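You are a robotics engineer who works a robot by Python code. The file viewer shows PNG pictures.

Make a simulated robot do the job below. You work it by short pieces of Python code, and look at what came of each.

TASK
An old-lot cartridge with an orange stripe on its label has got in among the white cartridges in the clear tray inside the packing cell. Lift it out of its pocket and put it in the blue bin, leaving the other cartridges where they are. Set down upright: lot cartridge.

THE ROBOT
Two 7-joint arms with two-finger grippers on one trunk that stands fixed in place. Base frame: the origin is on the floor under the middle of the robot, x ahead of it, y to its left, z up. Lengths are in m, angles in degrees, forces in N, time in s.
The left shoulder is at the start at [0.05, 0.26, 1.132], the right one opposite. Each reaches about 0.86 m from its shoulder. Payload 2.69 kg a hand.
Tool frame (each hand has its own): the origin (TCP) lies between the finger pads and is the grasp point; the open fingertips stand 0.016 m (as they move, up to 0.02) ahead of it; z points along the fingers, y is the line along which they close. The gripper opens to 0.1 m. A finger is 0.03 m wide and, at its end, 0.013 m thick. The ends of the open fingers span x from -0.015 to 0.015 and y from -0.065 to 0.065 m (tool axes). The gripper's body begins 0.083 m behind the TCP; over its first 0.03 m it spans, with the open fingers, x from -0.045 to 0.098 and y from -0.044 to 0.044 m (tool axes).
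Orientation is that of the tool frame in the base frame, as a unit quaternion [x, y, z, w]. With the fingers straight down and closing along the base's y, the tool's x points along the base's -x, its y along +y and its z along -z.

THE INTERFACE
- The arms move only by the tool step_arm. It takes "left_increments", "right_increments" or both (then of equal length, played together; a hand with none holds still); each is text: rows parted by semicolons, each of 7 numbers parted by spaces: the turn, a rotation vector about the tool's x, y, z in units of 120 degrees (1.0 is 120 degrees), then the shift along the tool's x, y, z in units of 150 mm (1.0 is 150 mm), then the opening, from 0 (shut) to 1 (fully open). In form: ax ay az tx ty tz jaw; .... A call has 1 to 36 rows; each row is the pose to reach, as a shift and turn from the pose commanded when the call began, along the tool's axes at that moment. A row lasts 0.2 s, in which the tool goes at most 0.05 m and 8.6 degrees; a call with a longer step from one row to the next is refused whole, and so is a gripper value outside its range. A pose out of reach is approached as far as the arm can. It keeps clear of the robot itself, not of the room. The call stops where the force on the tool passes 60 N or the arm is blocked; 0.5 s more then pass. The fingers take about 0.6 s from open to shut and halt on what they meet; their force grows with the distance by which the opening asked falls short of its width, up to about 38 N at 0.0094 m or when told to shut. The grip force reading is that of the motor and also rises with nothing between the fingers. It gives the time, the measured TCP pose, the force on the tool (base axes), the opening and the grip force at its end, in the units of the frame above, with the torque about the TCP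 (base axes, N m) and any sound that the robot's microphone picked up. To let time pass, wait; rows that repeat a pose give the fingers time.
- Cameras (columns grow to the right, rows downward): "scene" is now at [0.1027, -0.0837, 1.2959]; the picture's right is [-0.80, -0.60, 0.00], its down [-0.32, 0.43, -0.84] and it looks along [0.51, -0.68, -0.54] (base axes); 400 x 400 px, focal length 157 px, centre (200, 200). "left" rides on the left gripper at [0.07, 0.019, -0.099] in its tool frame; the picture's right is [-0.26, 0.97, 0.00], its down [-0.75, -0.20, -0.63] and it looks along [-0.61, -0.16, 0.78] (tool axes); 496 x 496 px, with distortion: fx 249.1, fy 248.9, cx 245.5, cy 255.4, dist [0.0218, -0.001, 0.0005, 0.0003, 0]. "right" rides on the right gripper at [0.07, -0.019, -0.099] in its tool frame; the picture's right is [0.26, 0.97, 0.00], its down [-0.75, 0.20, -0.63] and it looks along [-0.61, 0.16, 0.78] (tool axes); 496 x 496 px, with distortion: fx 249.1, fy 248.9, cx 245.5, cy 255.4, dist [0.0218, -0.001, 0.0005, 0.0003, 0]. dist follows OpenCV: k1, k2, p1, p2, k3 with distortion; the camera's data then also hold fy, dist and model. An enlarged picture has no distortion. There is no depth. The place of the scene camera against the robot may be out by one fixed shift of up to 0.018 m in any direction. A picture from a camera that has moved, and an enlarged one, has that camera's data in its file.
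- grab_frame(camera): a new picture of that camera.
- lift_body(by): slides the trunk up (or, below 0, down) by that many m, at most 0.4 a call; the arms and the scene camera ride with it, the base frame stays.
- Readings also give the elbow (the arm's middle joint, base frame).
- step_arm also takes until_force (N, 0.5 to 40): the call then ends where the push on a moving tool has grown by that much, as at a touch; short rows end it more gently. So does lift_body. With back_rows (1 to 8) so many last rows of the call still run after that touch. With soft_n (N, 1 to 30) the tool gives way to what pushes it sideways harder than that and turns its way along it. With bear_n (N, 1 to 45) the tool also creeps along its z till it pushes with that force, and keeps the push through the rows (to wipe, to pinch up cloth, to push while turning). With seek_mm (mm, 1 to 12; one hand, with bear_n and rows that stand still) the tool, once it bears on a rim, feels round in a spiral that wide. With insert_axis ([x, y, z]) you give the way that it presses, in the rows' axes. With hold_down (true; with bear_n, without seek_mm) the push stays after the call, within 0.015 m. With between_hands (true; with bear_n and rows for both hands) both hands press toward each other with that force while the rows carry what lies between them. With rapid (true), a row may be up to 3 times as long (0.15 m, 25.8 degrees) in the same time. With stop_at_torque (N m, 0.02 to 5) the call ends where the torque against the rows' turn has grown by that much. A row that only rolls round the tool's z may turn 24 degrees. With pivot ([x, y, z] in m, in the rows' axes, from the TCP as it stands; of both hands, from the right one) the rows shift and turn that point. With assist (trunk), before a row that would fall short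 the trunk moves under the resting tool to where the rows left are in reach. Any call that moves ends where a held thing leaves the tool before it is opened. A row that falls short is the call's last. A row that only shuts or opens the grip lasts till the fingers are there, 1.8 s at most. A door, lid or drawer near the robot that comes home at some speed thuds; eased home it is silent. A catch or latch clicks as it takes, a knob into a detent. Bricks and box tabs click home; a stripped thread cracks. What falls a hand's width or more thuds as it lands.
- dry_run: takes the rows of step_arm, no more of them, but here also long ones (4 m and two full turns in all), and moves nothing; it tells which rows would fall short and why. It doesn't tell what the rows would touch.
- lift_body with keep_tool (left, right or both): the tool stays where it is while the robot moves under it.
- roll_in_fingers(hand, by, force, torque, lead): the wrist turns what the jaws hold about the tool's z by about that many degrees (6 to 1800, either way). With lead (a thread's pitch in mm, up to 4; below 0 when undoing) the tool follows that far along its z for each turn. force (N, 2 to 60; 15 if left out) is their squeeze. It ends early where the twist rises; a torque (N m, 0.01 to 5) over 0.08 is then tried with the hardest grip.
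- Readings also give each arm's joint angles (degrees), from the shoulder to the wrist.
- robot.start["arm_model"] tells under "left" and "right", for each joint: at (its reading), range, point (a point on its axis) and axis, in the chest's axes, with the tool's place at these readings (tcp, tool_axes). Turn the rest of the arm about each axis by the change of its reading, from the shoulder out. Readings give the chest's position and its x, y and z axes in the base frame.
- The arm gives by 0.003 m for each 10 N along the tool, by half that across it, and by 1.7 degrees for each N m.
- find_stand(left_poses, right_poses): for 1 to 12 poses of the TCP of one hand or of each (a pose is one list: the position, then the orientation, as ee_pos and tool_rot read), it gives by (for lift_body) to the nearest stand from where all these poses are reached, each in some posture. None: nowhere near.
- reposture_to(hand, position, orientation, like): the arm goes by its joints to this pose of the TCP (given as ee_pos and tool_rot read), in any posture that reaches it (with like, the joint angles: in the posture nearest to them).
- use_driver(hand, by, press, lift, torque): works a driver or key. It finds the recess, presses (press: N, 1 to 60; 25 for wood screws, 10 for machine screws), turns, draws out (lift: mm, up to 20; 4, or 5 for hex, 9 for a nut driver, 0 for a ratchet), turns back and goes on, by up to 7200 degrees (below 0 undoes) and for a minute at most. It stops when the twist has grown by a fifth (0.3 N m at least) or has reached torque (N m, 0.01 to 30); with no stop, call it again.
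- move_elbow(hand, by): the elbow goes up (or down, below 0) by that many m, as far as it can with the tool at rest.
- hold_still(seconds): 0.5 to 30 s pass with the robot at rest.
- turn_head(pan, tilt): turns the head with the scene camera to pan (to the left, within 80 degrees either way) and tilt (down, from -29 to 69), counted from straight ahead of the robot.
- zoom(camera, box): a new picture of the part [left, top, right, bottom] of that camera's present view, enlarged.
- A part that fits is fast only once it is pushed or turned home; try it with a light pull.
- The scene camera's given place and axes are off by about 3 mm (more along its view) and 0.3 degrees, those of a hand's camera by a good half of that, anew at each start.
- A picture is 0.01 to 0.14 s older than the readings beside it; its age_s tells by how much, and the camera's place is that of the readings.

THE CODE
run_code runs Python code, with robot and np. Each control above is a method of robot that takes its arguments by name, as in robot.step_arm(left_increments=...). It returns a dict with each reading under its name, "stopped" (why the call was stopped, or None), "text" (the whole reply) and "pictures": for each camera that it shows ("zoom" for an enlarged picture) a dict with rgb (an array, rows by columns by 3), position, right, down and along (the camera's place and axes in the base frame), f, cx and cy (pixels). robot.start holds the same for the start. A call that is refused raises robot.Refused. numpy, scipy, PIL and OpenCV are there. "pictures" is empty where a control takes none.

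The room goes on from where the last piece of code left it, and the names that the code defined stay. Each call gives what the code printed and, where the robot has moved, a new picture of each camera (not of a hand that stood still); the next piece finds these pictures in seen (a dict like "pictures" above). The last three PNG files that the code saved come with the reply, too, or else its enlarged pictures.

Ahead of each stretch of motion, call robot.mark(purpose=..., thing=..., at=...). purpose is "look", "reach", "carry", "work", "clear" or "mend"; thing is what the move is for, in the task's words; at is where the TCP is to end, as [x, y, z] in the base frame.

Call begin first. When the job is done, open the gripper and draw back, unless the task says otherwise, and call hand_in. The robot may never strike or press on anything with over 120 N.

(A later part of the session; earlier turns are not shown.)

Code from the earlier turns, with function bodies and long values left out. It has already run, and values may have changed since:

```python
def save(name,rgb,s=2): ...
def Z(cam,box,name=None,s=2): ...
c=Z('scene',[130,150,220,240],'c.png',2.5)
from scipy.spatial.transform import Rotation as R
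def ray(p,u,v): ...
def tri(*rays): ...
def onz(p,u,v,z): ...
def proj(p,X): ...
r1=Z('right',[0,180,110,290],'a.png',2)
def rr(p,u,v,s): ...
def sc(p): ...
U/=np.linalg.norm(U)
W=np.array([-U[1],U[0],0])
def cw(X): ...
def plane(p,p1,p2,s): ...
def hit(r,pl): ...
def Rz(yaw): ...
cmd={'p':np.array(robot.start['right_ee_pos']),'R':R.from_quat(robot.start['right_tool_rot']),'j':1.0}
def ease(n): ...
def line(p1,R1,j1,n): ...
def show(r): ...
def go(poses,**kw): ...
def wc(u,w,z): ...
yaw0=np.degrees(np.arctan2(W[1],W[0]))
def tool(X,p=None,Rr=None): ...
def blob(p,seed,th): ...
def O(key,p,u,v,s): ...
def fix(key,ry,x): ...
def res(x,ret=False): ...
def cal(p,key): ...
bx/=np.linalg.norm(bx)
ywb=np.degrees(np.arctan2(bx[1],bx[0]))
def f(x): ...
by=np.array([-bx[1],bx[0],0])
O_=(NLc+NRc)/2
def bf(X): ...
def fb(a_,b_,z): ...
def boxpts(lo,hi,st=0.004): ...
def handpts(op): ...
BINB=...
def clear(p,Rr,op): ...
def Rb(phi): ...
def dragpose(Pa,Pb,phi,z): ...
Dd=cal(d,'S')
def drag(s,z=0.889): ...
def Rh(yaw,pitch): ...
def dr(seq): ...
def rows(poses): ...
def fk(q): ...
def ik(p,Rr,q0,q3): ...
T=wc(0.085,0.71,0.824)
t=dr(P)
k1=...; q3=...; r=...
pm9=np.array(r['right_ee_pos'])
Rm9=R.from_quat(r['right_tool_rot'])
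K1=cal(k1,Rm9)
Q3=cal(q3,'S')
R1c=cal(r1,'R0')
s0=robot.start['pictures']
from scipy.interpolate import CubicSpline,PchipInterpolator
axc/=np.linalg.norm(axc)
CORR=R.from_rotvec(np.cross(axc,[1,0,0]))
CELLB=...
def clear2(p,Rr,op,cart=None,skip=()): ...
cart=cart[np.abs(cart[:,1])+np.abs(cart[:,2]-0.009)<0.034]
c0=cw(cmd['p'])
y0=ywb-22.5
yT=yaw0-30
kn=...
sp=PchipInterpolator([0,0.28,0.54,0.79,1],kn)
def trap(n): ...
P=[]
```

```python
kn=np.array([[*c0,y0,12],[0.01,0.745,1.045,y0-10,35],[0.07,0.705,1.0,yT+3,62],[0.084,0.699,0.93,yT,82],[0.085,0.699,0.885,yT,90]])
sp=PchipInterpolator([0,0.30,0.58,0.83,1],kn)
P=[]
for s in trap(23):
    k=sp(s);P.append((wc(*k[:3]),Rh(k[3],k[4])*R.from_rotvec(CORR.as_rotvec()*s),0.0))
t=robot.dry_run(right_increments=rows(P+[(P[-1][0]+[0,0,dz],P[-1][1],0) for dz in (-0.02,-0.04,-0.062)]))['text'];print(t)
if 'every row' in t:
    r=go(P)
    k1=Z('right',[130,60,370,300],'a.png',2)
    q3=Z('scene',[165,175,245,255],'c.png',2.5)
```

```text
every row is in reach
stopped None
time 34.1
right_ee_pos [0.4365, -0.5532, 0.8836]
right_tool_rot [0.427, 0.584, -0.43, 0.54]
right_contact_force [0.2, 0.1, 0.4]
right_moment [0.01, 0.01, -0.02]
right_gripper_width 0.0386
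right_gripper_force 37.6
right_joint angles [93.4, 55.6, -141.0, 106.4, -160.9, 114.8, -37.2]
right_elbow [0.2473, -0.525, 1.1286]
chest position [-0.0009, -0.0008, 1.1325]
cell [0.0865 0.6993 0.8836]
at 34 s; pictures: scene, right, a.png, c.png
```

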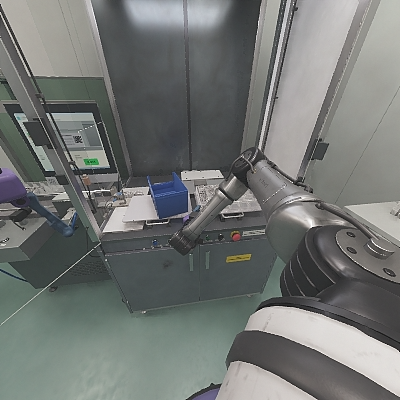

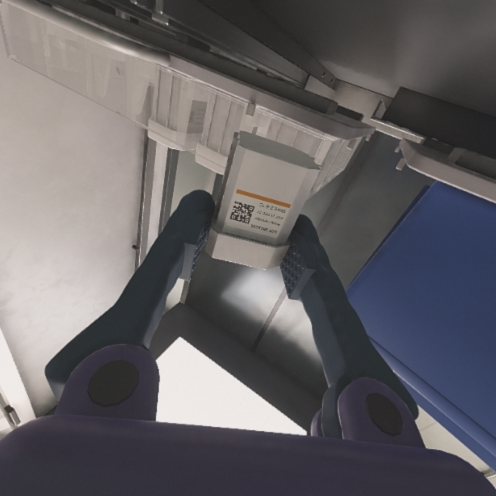

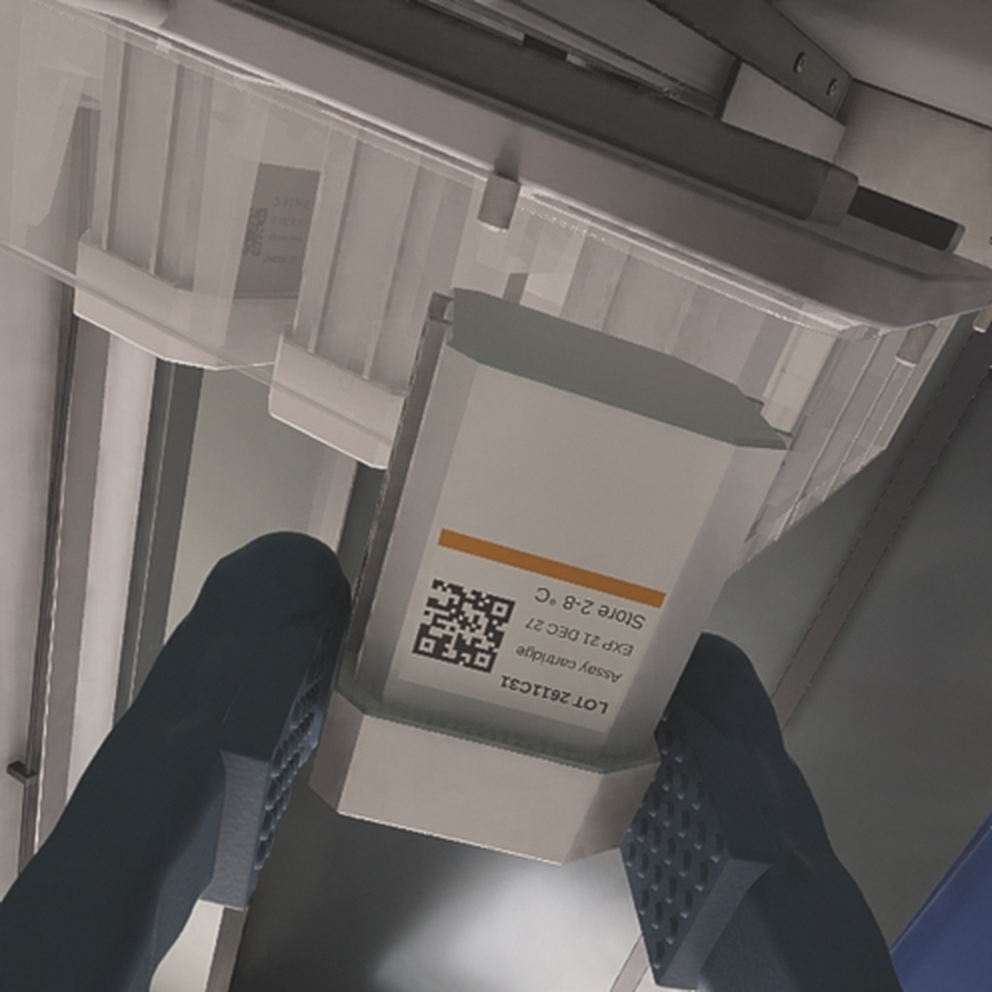

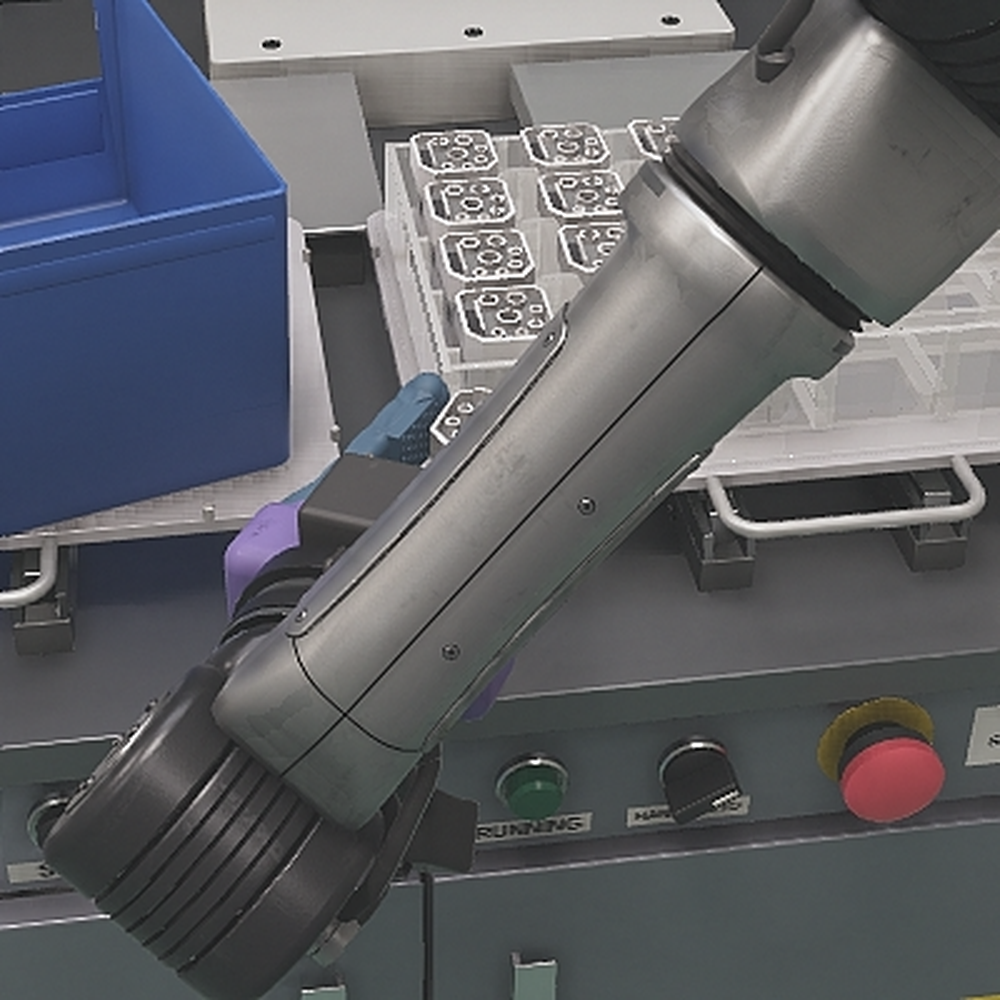

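```python
p=cmd['p'].copy()
print(clear2(p+[0,0,-0.058],cmd['R'],0.055))
P=[(p+[0,0,dz],cmd['R'],0) for dz in (-0.01,-0.02,-0.03,-0.04,-0.05,-0.053,-0.055,-0.057,-0.059,-0.061,-0.063,-0.065)]
r=go(P,until_force=4)
print(R.from_quat(r['right_tool_rot']).apply(axc))
k1=Z('right',[130,60,370,300],'a.png',2)
q3=Z('scene',[165,185,235,255],'c.png',2.5)
```

```text
(0.0076, 'fL', 'tplate')
stopped stopped in row 11 (right hand): the force on the tool changed by as much as was asked; the commanded pose now lies on the row's line, as far along as the tool got
time 37.9
right_ee_pos [0.437, -0.5519, 0.8247]
right_tool_rot [0.427, 0.581, -0.431, 0.543]
right_contact_force [-0.3, 0.1, 0.3]
right_moment [0.01, 0.02, 0.02]
right_gripper_width 0.0386
right_gripper_force 37.8
right_joint angles [83.3, 50.1, -139.5, 97.7, -159.7, 112.5, -30.7]
right_elbow [0.2689, -0.5038, 1.0928]
chest position [-0.0009, -0.0008, 1.1325]
cell [0.0852 0.6988 0.8247]
[ 0.0029  0.0001 -1.    ]
at 38 s; pictures: scene, right, a.png, c.png
```

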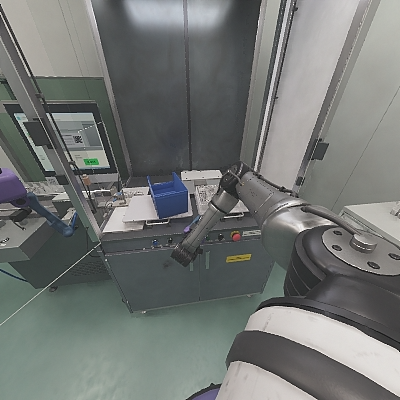

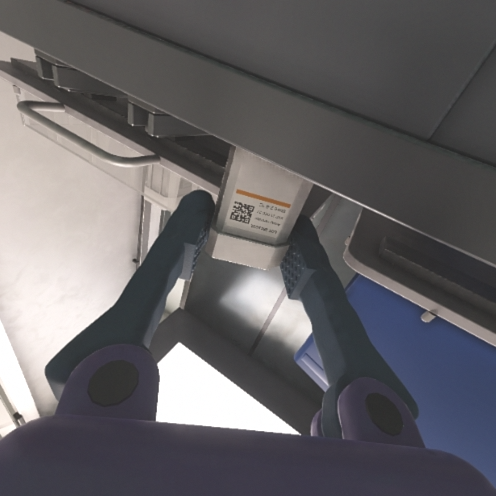

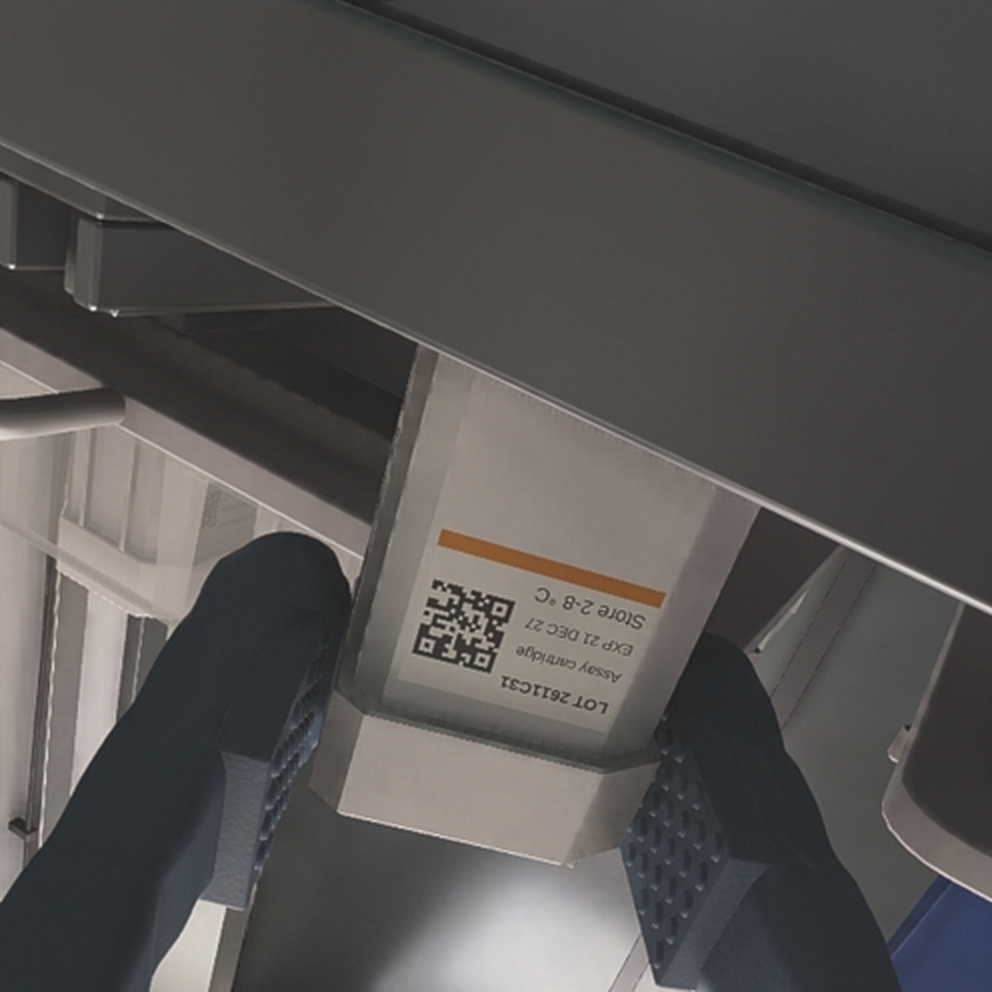

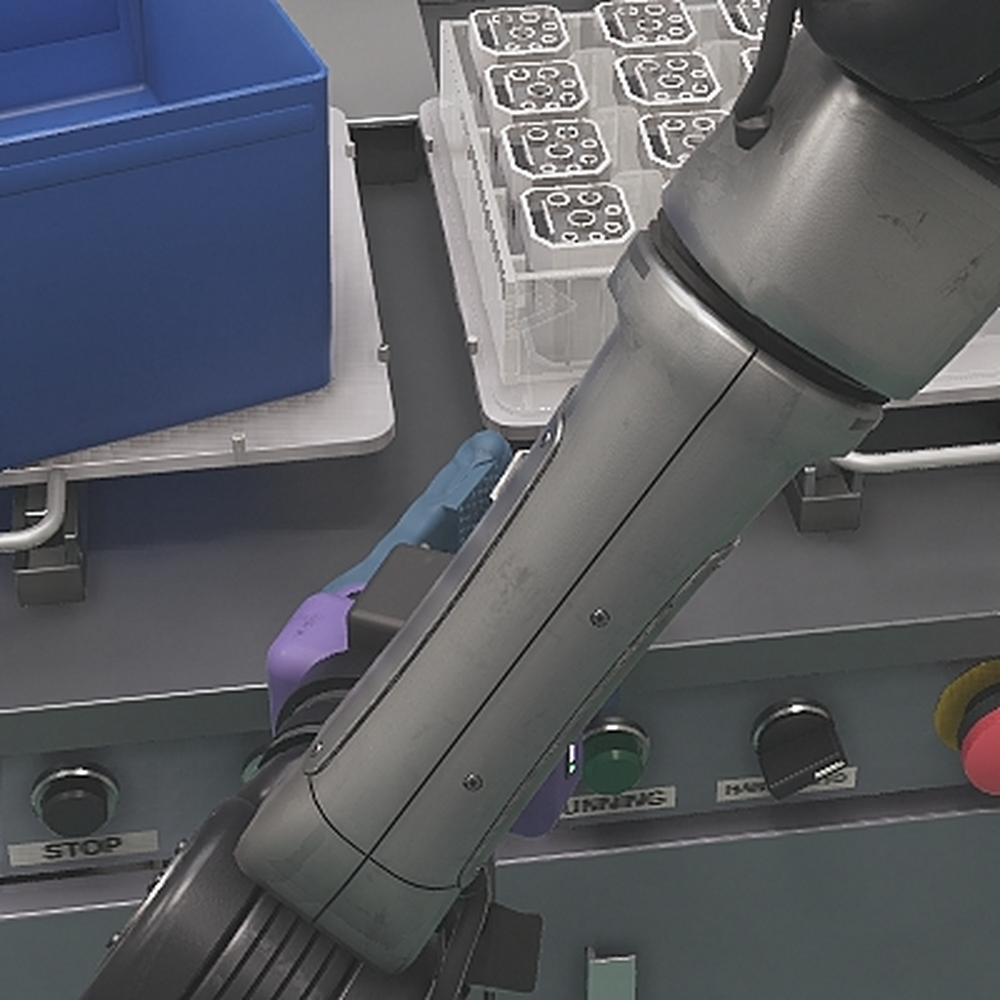

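```python
pmA=np.array(r['right_ee_pos']);RmA=R.from_quat(r['right_tool_rot'])
Ctop=pmA+RmA.apply([-0.003,-0.001,0.008]);print(cw(Ctop))
robot.mark(purpose='mend',thing='cartridge: grip it anew from above',at=[float(x) for x in Ctop+[0,0,-0.006]])
r=go([(cmd['p'],cmd['R'],0.58)])
k1=Z('right',[130,60,370,300],'a.png',2)
p=cmd['p'].copy();e_=Ctop+[0,0,0.012]
P=[(p+(e_-p)*s+np.array([0,0,0.012])*np.sin(np.pi*s),Rh(yT,90*(1-s))*R.from_rotvec(CORR.as_rotvec()*(1-s)),0.58+0.04*s) for s in trap(17)]
print([clear2(q[0],q[1],q[2]/10) for q in P[::2]])
print(dr(P))
```

```text
[0.09   0.7054 0.8274]
stopped None
time 38.4
right_ee_pos [0.4371, -0.5519, 0.8247]
right_tool_rot [0.427, 0.581, -0.432, 0.542]
right_contact_force [0.4, -0.2, 0.3]
right_moment [0.01, 0.0, 0.01]
right_gripper_width 0.0576
right_gripper_force 0.1
right_joint angles [83.3, 50.1, -139.5, 97.7, -159.7, 112.5, -30.7]
right_elbow [0.2657, -0.5056, 1.0919]
chest position [-0.0009, -0.0008, 1.1325]
cell [0.0851 0.6989 0.8247]
[(0.0082, 'fL', 'tplate'), (0.0066, 'fL', 'tplate'), (0.0051, 'fL', 'tplate'), (0.0045, 'fL', 'tplate'), (0.0034, 'fL', 'tplate'), (0.0015, 'fL', 'tplate'), (0.0023, 'fL', 'tplate'), (0.003, 'fL', 'tplate'), (0.0032, 'fL', 'tplate')]
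every row is in reach
at 38 s; pictures: scene, right, a.png
```

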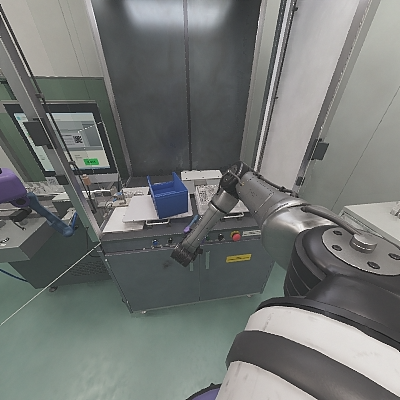

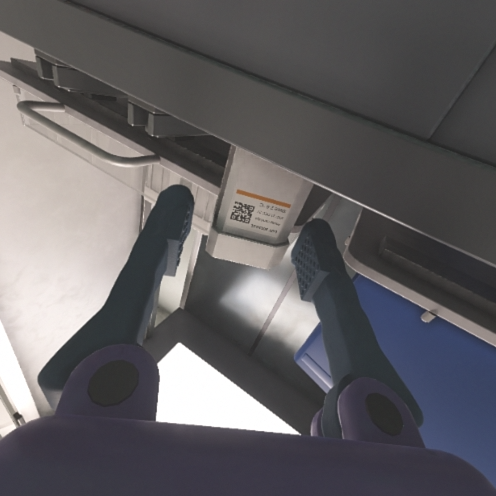

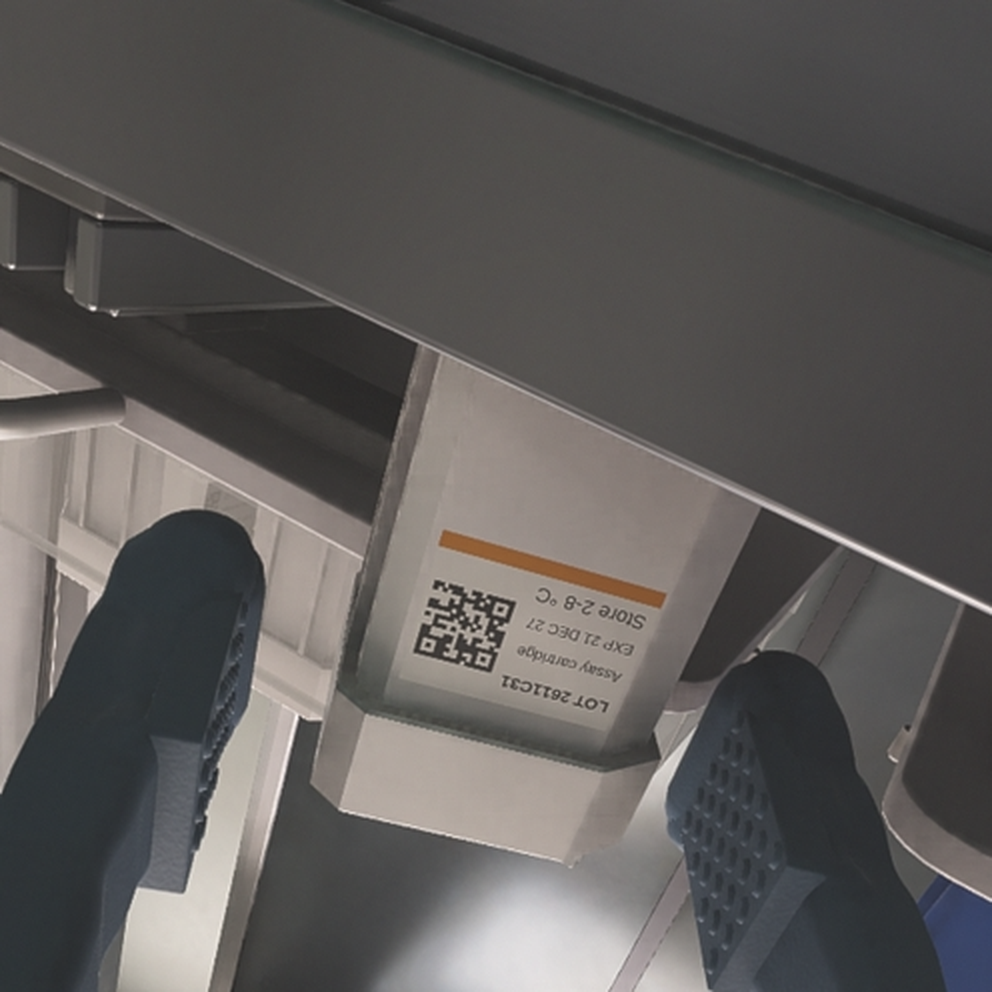

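```python
back=-R.from_euler('z',yT,degrees=True).apply([1,0,0])
e_=Ctop+[0,0,0.02]+back*0.001
P=[(p+(e_-p)*s+(np.array([0,0,0.022])+back*0.012)*np.sin(np.pi*s**0.8),Rh(yT,90*(1-s))*R.from_rotvec(CORR.as_rotvec()*(1-s)),0.58) for s in trap(17)]
cl=[clear2(q[0],q[1],q[2]/10) for q in P[::2]];print(cl)
t=dr(P);print(t)
if 'every row' in t:
    r=go(P)
    k1=Z('right',[150,110,370,330],'a.png',2)
    q3=Z('scene',[175,185,235,245],'c.png',2.5)
```

```text
[(0.0091, 'fL', 'tplate'), (0.0123, 'fL', 'tplate'), (0.0164, 'fL', 'bplate'), (0.0194, 'fL', 'bplate'), (0.0188, 'fL', 'tplate'), (0.0133, 'fL', 'tplate'), (0.0075, 'fL', 'tplate'), (0.0057, 'fL', 'tplate'), (0.0052, 'fL', 'tplate')]
every row is in reach
stopped None
time 42.1
right_ee_pos [0.4392, -0.5583, 0.8473]
right_tool_rot [0.607, 0.795, -0.001, 0.0]
right_contact_force [0.4, 0.2, 0.3]
right_moment [-0.03, 0.0, -0.02]
right_gripper_width 0.0576
right_gripper_force 0.0
right_joint angles [99.1, 79.0, -114.8, 87.5, -87.5, 74.3, -97.6]
right_elbow [0.1313, -0.5813, 1.1358]
chest position [-0.0006, -0.0007, 1.1336]
cell [0.0882 0.7049 0.8473]
at 42 s; pictures: scene, right, a.png, c.png
```

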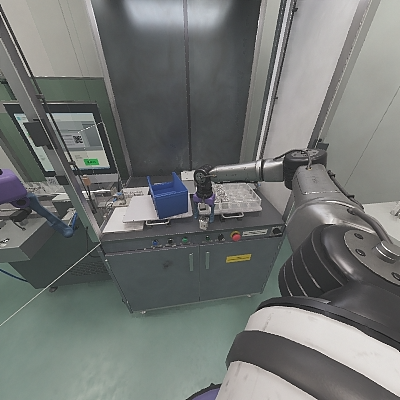

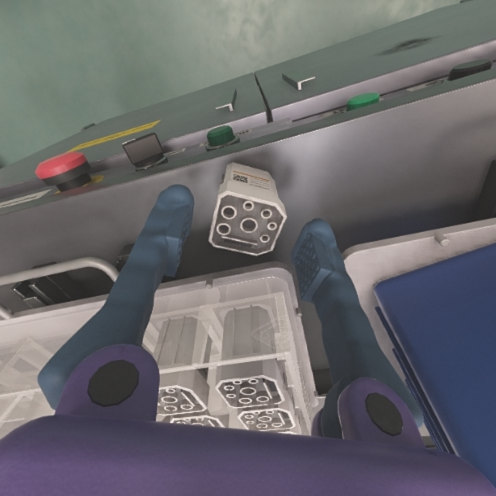

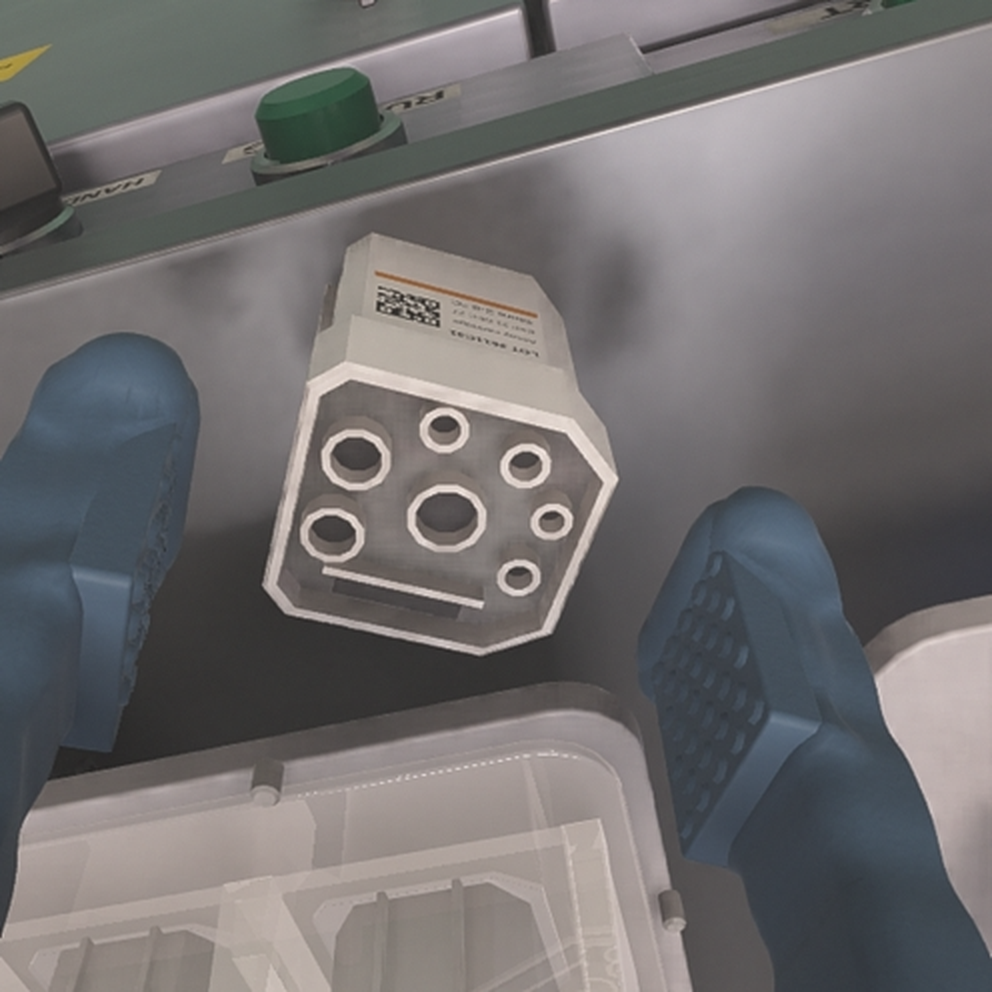

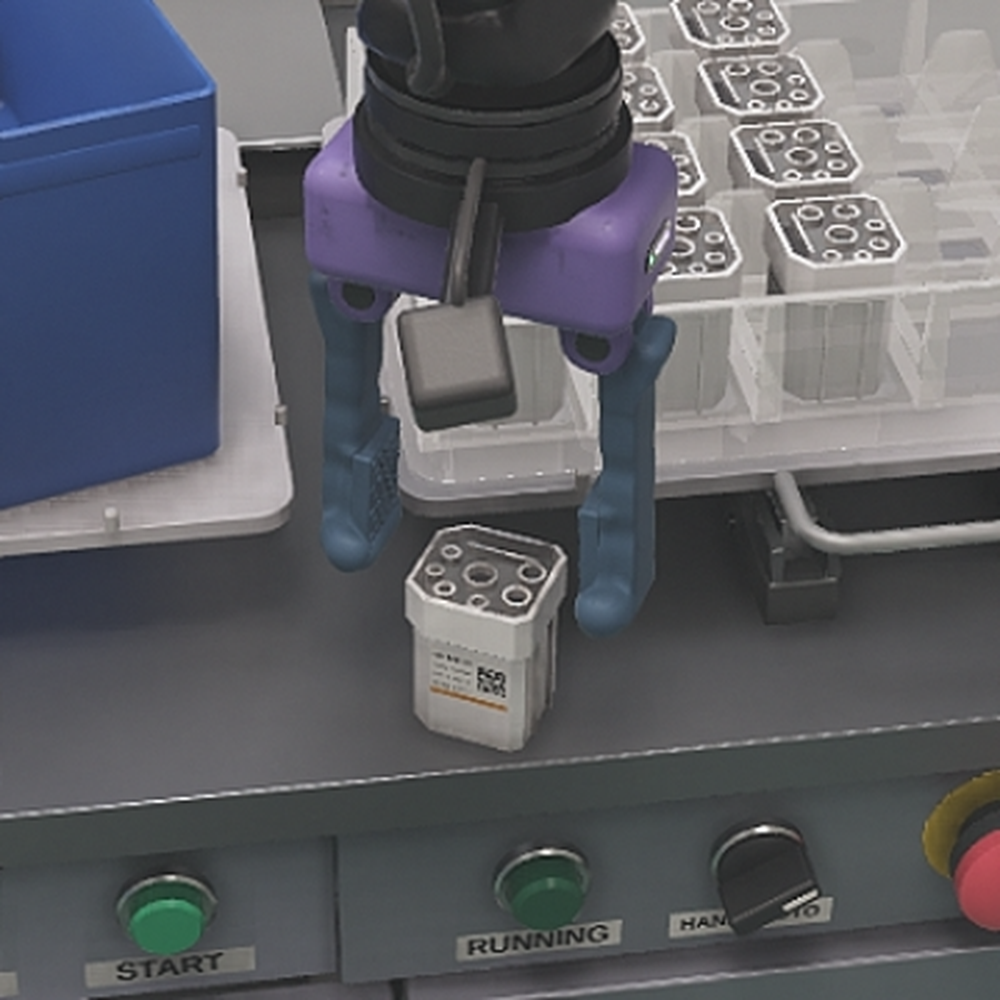

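```python
pmB=np.array(r['right_ee_pos']);RmB=R.from_quat(r['right_tool_rot']);K1=cal(k1,RmB)
cs=[(346,362),(308,380),(262,586),(286,614),(483,657),(552,635),(619,479),(571,420)]
for z in (0.826,0.828,0.830):
    Tt=np.array([tool(onz(K1,q[0]/2,q[1]/2,z),pmB,RmB) for q in cs]);print(z,Tt.min(0),Tt.max(0),Tt.max(0)-Tt.min(0))
Tt=np.array([tool(onz(K1,q[0]/2,q[1]/2,0.828),pmB,RmB) for q in cs]);print(Tt)
Cc_=pmB+RmB.apply((Tt.min(0)+Tt.max(0))/2);print(cw(Cc_))
G2=np.r_[Cc_[:2],0.8225]
if np.linalg.norm(Cc_-Ctop)<0.004:
    r=go(line(G2,Rz(yT),0.52,4),until_force=6)
    if not r['stopped']: r=go([(G2,Rz(yT),0.0)])
    k1=Z('right',[150,110,370,330],'a.png',2)
    q3=Z('scene',[175,185,235,245],'c.png',2.5)
```

```text
0.826 [-0.0222 -0.0199  0.0213] [0.0152 0.0197 0.0214] [0.0374 0.0396 0.0001]
0.828 [-0.0207 -0.0199  0.0193] [0.0161 0.019  0.0194] [0.0368 0.0389 0.0001]
0.83 [-0.0192 -0.0199  0.0173] [0.017  0.0183 0.0174] [0.0362 0.0383 0.0001]
[[ 0.0161 -0.016   0.0193]
 [ 0.0129 -0.0197  0.0193]
 [-0.0169 -0.0199  0.0194]
 [-0.0206 -0.0161  0.0194]
 [-0.0207  0.0111  0.0193]
 [-0.0146  0.0189  0.0193]
 [ 0.0101  0.019   0.0193]
 [ 0.0159  0.0108  0.0193]]
[0.0898 0.7066 0.828 ]
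stopped None
time 43.6
right_ee_pos [0.4406, -0.5597, 0.8232]
right_tool_rot [0.607, 0.795, -0.001, 0.0]
right_contact_force [-0.1, 0.2, -0.8]
right_moment [0.0, 0.01, 0.0]
right_gripper_width 0.0514
right_gripper_force 0.0
right_joint angles [95.9, 77.6, -115.5, 85.5, -87.0, 70.5, -98.1]
right_elbow [0.1422, -0.5792, 1.1356]
chest position [-0.0006, -0.0006, 1.1336]
cell [0.0882 0.7068 0.8232]
stopped None
time 44.6
right_ee_pos [0.4406, -0.5597, 0.8231]
right_tool_rot [0.607, 0.795, -0.001, 0.0]
right_contact_force [-0.6, -0.7, 0.2]
right_moment [0.01, 0.01, -0.02]
right_gripper_width 0.0377
right_gripper_force 37.9
right_joint angles [95.9, 77.6, -115.5, 85.5, -87.0, 70.5, -98.1]
right_elbow [0.1422, -0.5792, 1.1356]
chest position [-0.0006, -0.0006, 1.1336]
cell [0.0882 0.7068 0.8231]
at 45 s; pictures: scene, right, a.png, c.png
```

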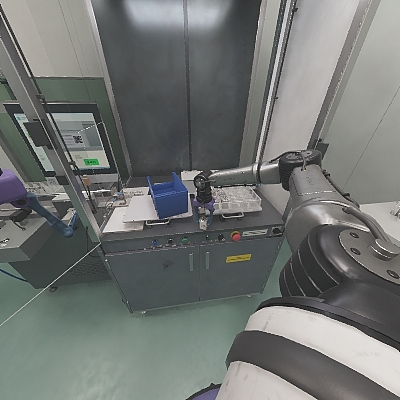

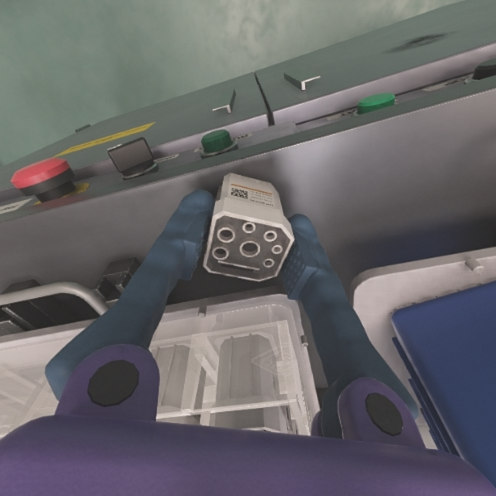

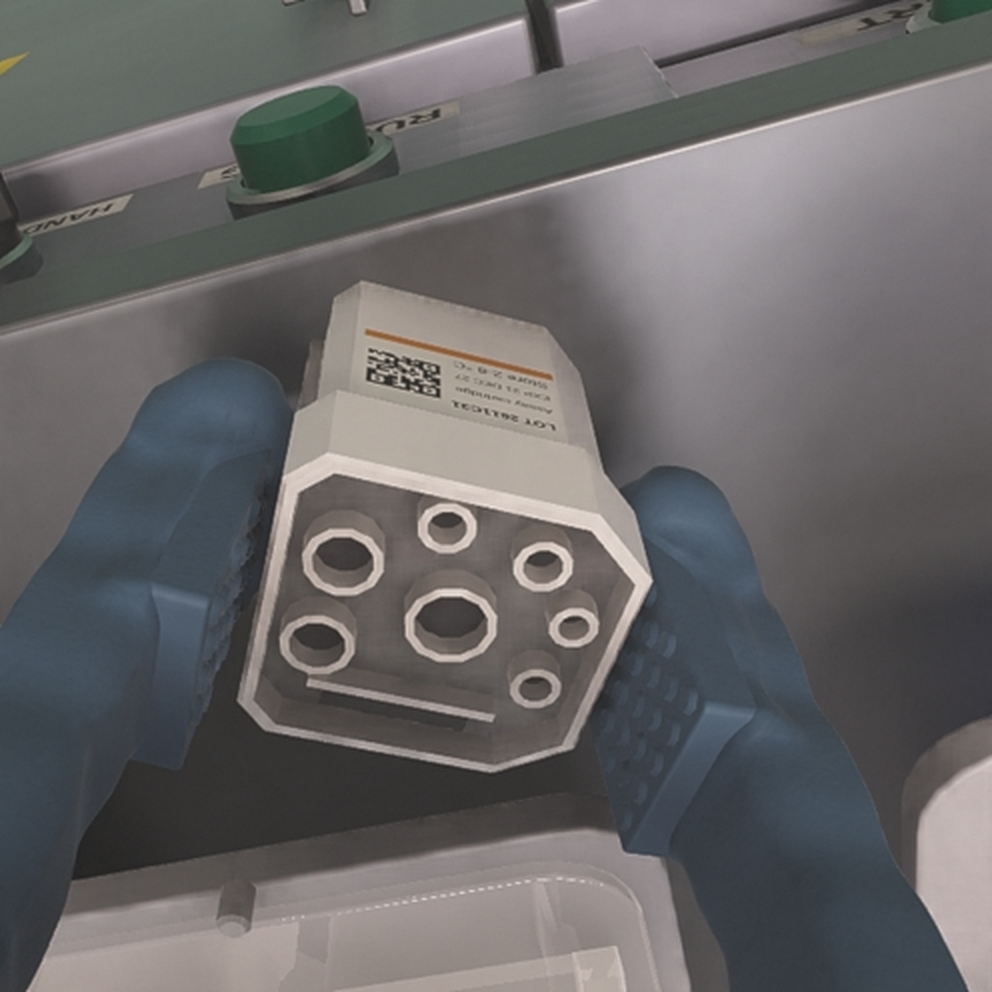

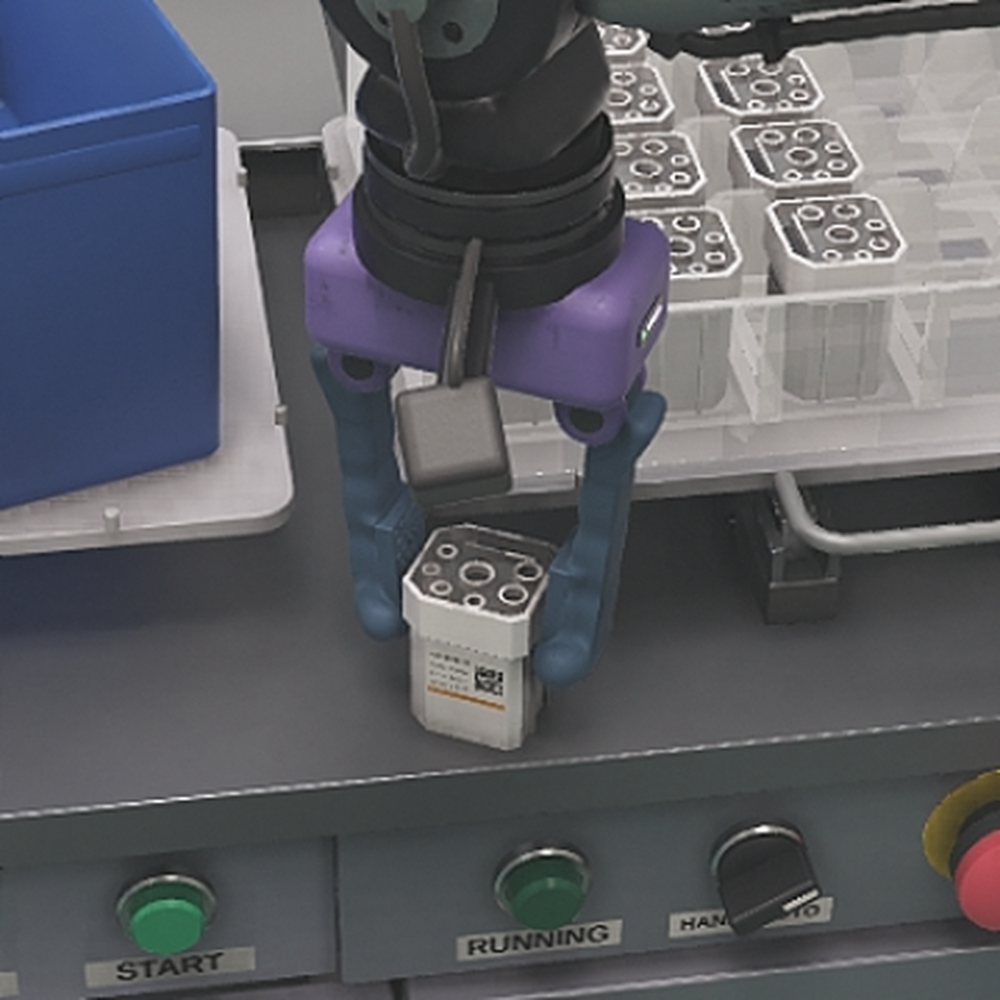

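```python
Bp=fb(0.048,-0.002,0.878);cb=cw(Bp);c0=cw(cmd['p']);yB=ywb-8
robot.mark(purpose='carry',thing='old-lot cartridge, upright into the blue bin',at=[float(x) for x in Bp])
cart2=boxpts([-.019,-.02,-.007],[.019,.02,.046]);cart2=cart2[np.abs(cart2[:,0])+np.abs(cart2[:,1])<0.034]
kn=np.array([[*c0,yT],[c0[0],c0[1],0.90,yT+2],[c0[0]-0.006,c0[1]+0.004,0.985,yT+10],[0.04,0.738,1.032,yT+20],[-0.025,0.778,1.032,yB-7],[cb[0]+0.002,cb[1]-0.001,0.99,yB-1],[cb[0],cb[1],0.94,yB],[cb[0],cb[1],0.888,yB]])
ss=np.r_[0,np.cumsum(np.linalg.norm(np.diff(kn[:,:3],axis=0),axis=1))];print(ss[-1])
sp=PchipInterpolator(ss/ss[-1],kn)
P=[(wc(*sp(s)[:3]),Rz(sp(s)[3]),0.0) for s in trap(26)]
cl=[clear2(q[0],q[1],0.038,cart2,skip=[('cart','bench'),('cart','bplate')]) for q in P];print(cl)
t=dr(P+[(Bp+[0,0,-0.004],Rz(yB),0)]);print(t)
if 'every row' in t and min(cl)[0]>0.006:
    r=go(P)
    if not r['stopped']:
        p=cmd['p'].copy()
        r=go([(p+[0,0,dz],cmd['R'],0) for dz in (-0.003,-0.0055,-0.0075,-0.0095,-0.0115,-0.0135,-0.0155)],until_force=4)
    k1=Z('right',[130,130,350,350],'a.png',2)
    q3=Z('scene',[135,160,205,230],'c.png',2.5)
```

```text
0.4660254256768506
[(0.0043, 'fL', 'tplate'), (0.0023, 'fL', 'tplate'), (0.0024, 'fL', 'tplate'), (0.0089, 'cart', 'tplate'), (0.01, 'cart', 'tplate'), (0.0266, 'fL', 'tray'), (0.0276, 'cart', 'tray'), (0.0364, 'cart', 'tray'), (0.0428, 'fL', 'near'), (0.0456, 'fL', 'near'), (0.0397, 'cart', 'near'), (0.0335, 'cart', 'near'), (0.0311, 'cart', 'near'), (0.031, 'cart', 'near'), (0.031, 'cart', 'near'), (0.031, 'cart', 'near'), (0.0279, 'cart', 'near'), (0.0187, 'cart', 'ledge'), (0.0201, 'cart', 'ledge'), (0.0211, 'cart', 'ledge'), (0.0215, 'cart', 'ledge'), (0.0215, 'cart', 'ledge'), (0.0258, 'fR', 'ledge'), (0.0236, 'fR', 'right'), (0.0211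, 'fR', 'right'), (0.0206, 'fR', 'right')]
every row is in reach
at 45 s; pictures: scene
```

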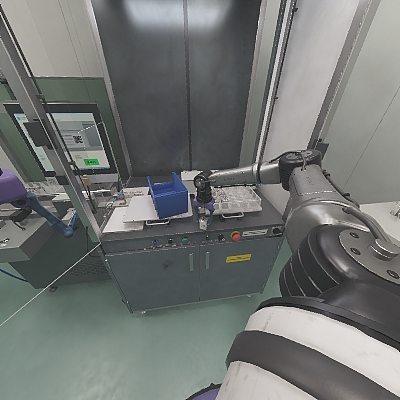

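```python
P=[(q[0]+wc(0,-0.003,0)*np.interp(i,[0,1,2,5,9],[0.1,0.7,1,1,0]),q[1],q[2]) for i,q in enumerate(P)]
t=dr(P+[(Bp+[0,0,-0.004],Rz(yB),0)]);print(t)
if 'every row' in t:
    r=go(P)
    if not r['stopped']:
        p=cmd['p'].copy()
        r=go([(p+[0,0,dz],cmd['R'],0) for dz in (-0.003,-0.0055,-0.0075,-0.0095,-0.0115,-0.0135,-0.0155)],until_force=4)
    k1=Z('right',[130,130,350,350],'a.png',2)
    q3=Z('scene',[135,160,205,230],'c.png',2.5)
```

```text
every row is in reach
stopped None
time 50.2
right_ee_pos [0.6078, -0.5209, 0.8882]
right_tool_rot [0.323, 0.946, 0.001, 0.0]
right_contact_force [-0.2, -0.1, -0.6]
right_moment [0.02, 0.02, 0.01]
right_gripper_width 0.0377
right_gripper_force 37.4
right_joint angles [92.4, 46.3, -105.9, 44.4, -78.5, 81.3, -145.1]
right_elbow [0.2906, -0.4826, 1.1361]
chest position [-0.0001, -0.0004, 1.1311]
cell [-0.0569  0.7984  0.8882]
stopped stopped in row 7 (right hand): the force on the tool changed by as much as was asked; the commanded pose now lies on the row's line, as far along as the tool got
time 52.2
right_ee_pos [0.6073, -0.5196, 0.8769]
right_tool_rot [0.323, 0.946, 0.001, 0.0]
right_contact_force [0.1, -0.1, 0.4]
right_moment [0.0, 0.0, 0.01]
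right_gripper_width 0.0377
right_gripper_force 37.9
right_joint angles [91.2, 46.0, -105.7, 43.8, -78.5, 80.4, -145.5]
right_elbow [0.293, -0.4847, 1.1299]
chest position [-0.0003, -0.0003, 1.131]
cell [-0.0575  0.7972  0.8769]
at 52 s; pictures: scene, right, a.png, c.png
```

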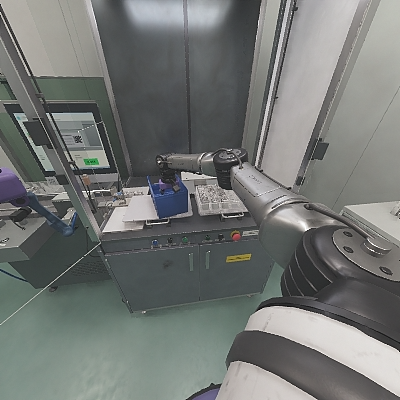

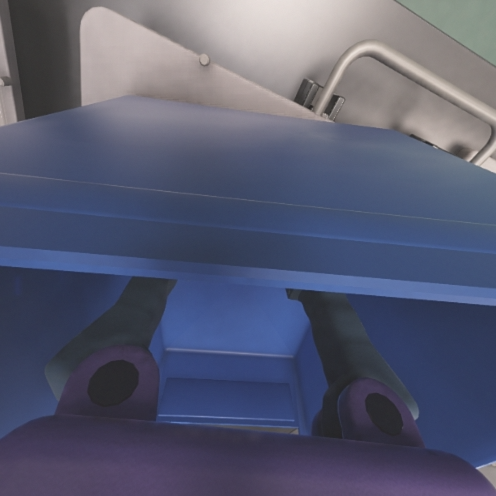

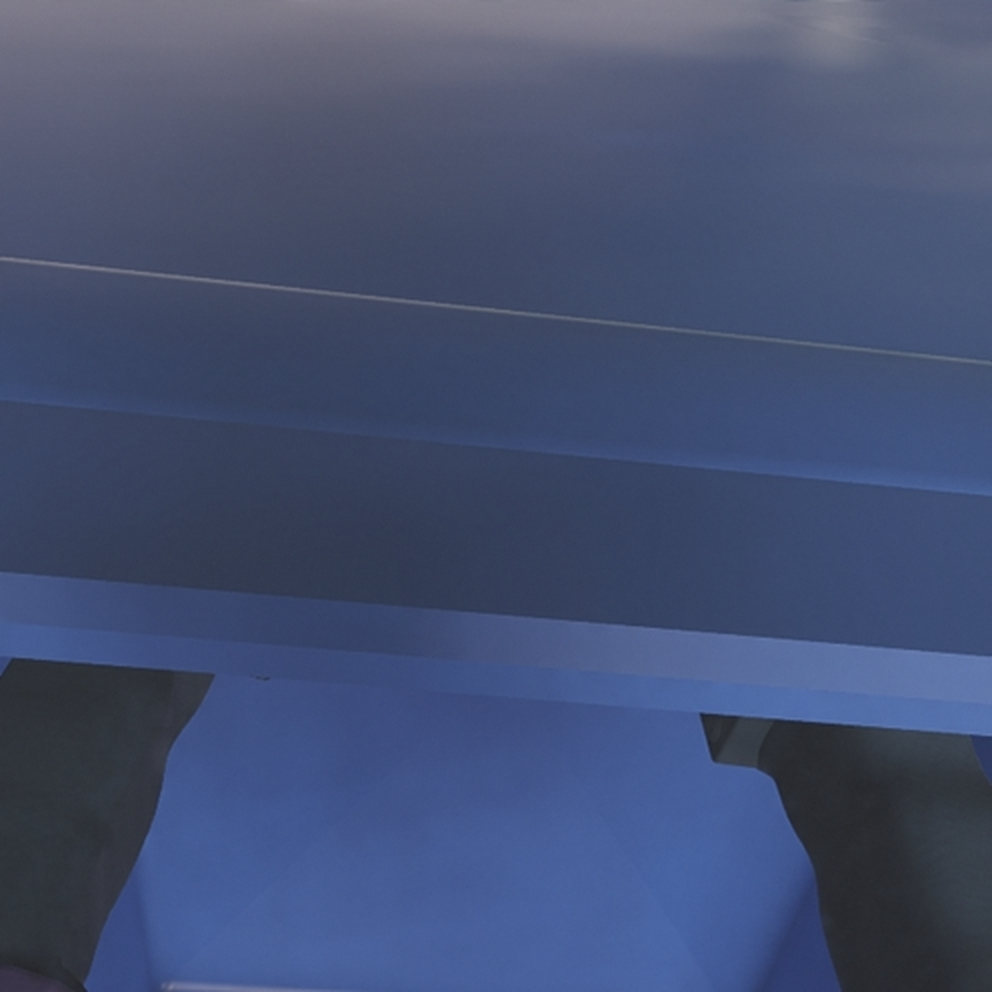

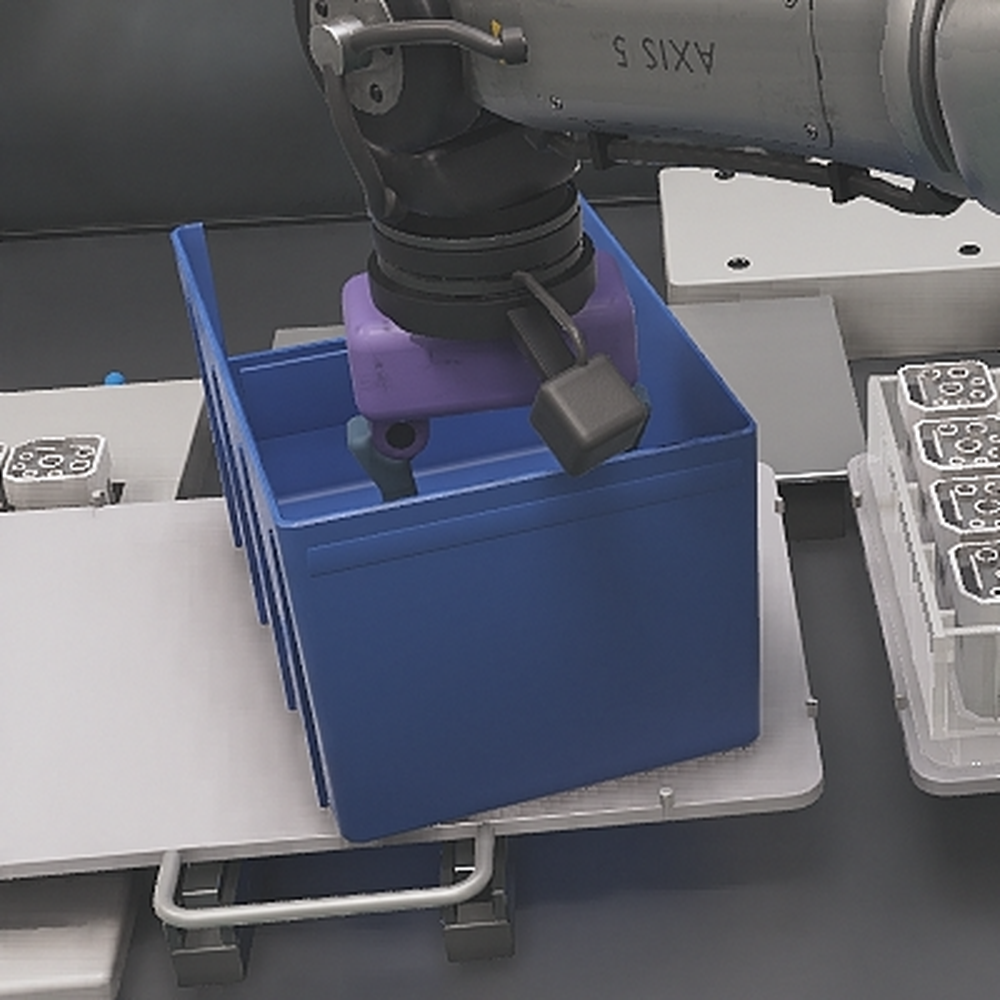

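```python
p=cmd['p'].copy();e_=p+[0,0,0.15]
robot.mark(purpose='clear',thing='old-lot cartridge in the blue bin',at=[float(x) for x in e_])
P=[(p,cmd['R'],0.6)]+[(p+(e_-p)*s,cmd['R'],0.6+0.4*max(0,(s-0.6)/0.4)) for s in ease(8)]
print(min(clear(q[0],q[1],q[2]/10)[0] for q in P));t=dr(P);print(t)
if 'every row' in t:
    r=go(P)
    k1=Z('right',[160,80,320,240],'a.png',2)
    q3=Z('scene',[135,140,270,250],'c.png',2.5)
```

```text
(0.0176, 'body', 'ledge')
every row is in reach
stopped None
time 54.8
right_ee_pos [0.6084, -0.5207, 1.0265]
right_tool_rot [0.323, 0.946, 0.001, 0.001]
right_contact_force [-1.0, 0.1, 0.1]
right_moment [-0.01, 0.01, 0.02]
right_gripper_width 0.1001
right_gripper_force 0.1
right_joint angles [105.1, 44.1, -103.5, 40.4, -80.8, 96.2, -146.7]
right_elbow [0.293, -0.4755, 1.1924]
chest position [-0.0002, -0.0004, 1.1311]
cell [-0.0575  0.7987  1.0265]
at 55 s; pictures: scene, right, a.png, c.png
```

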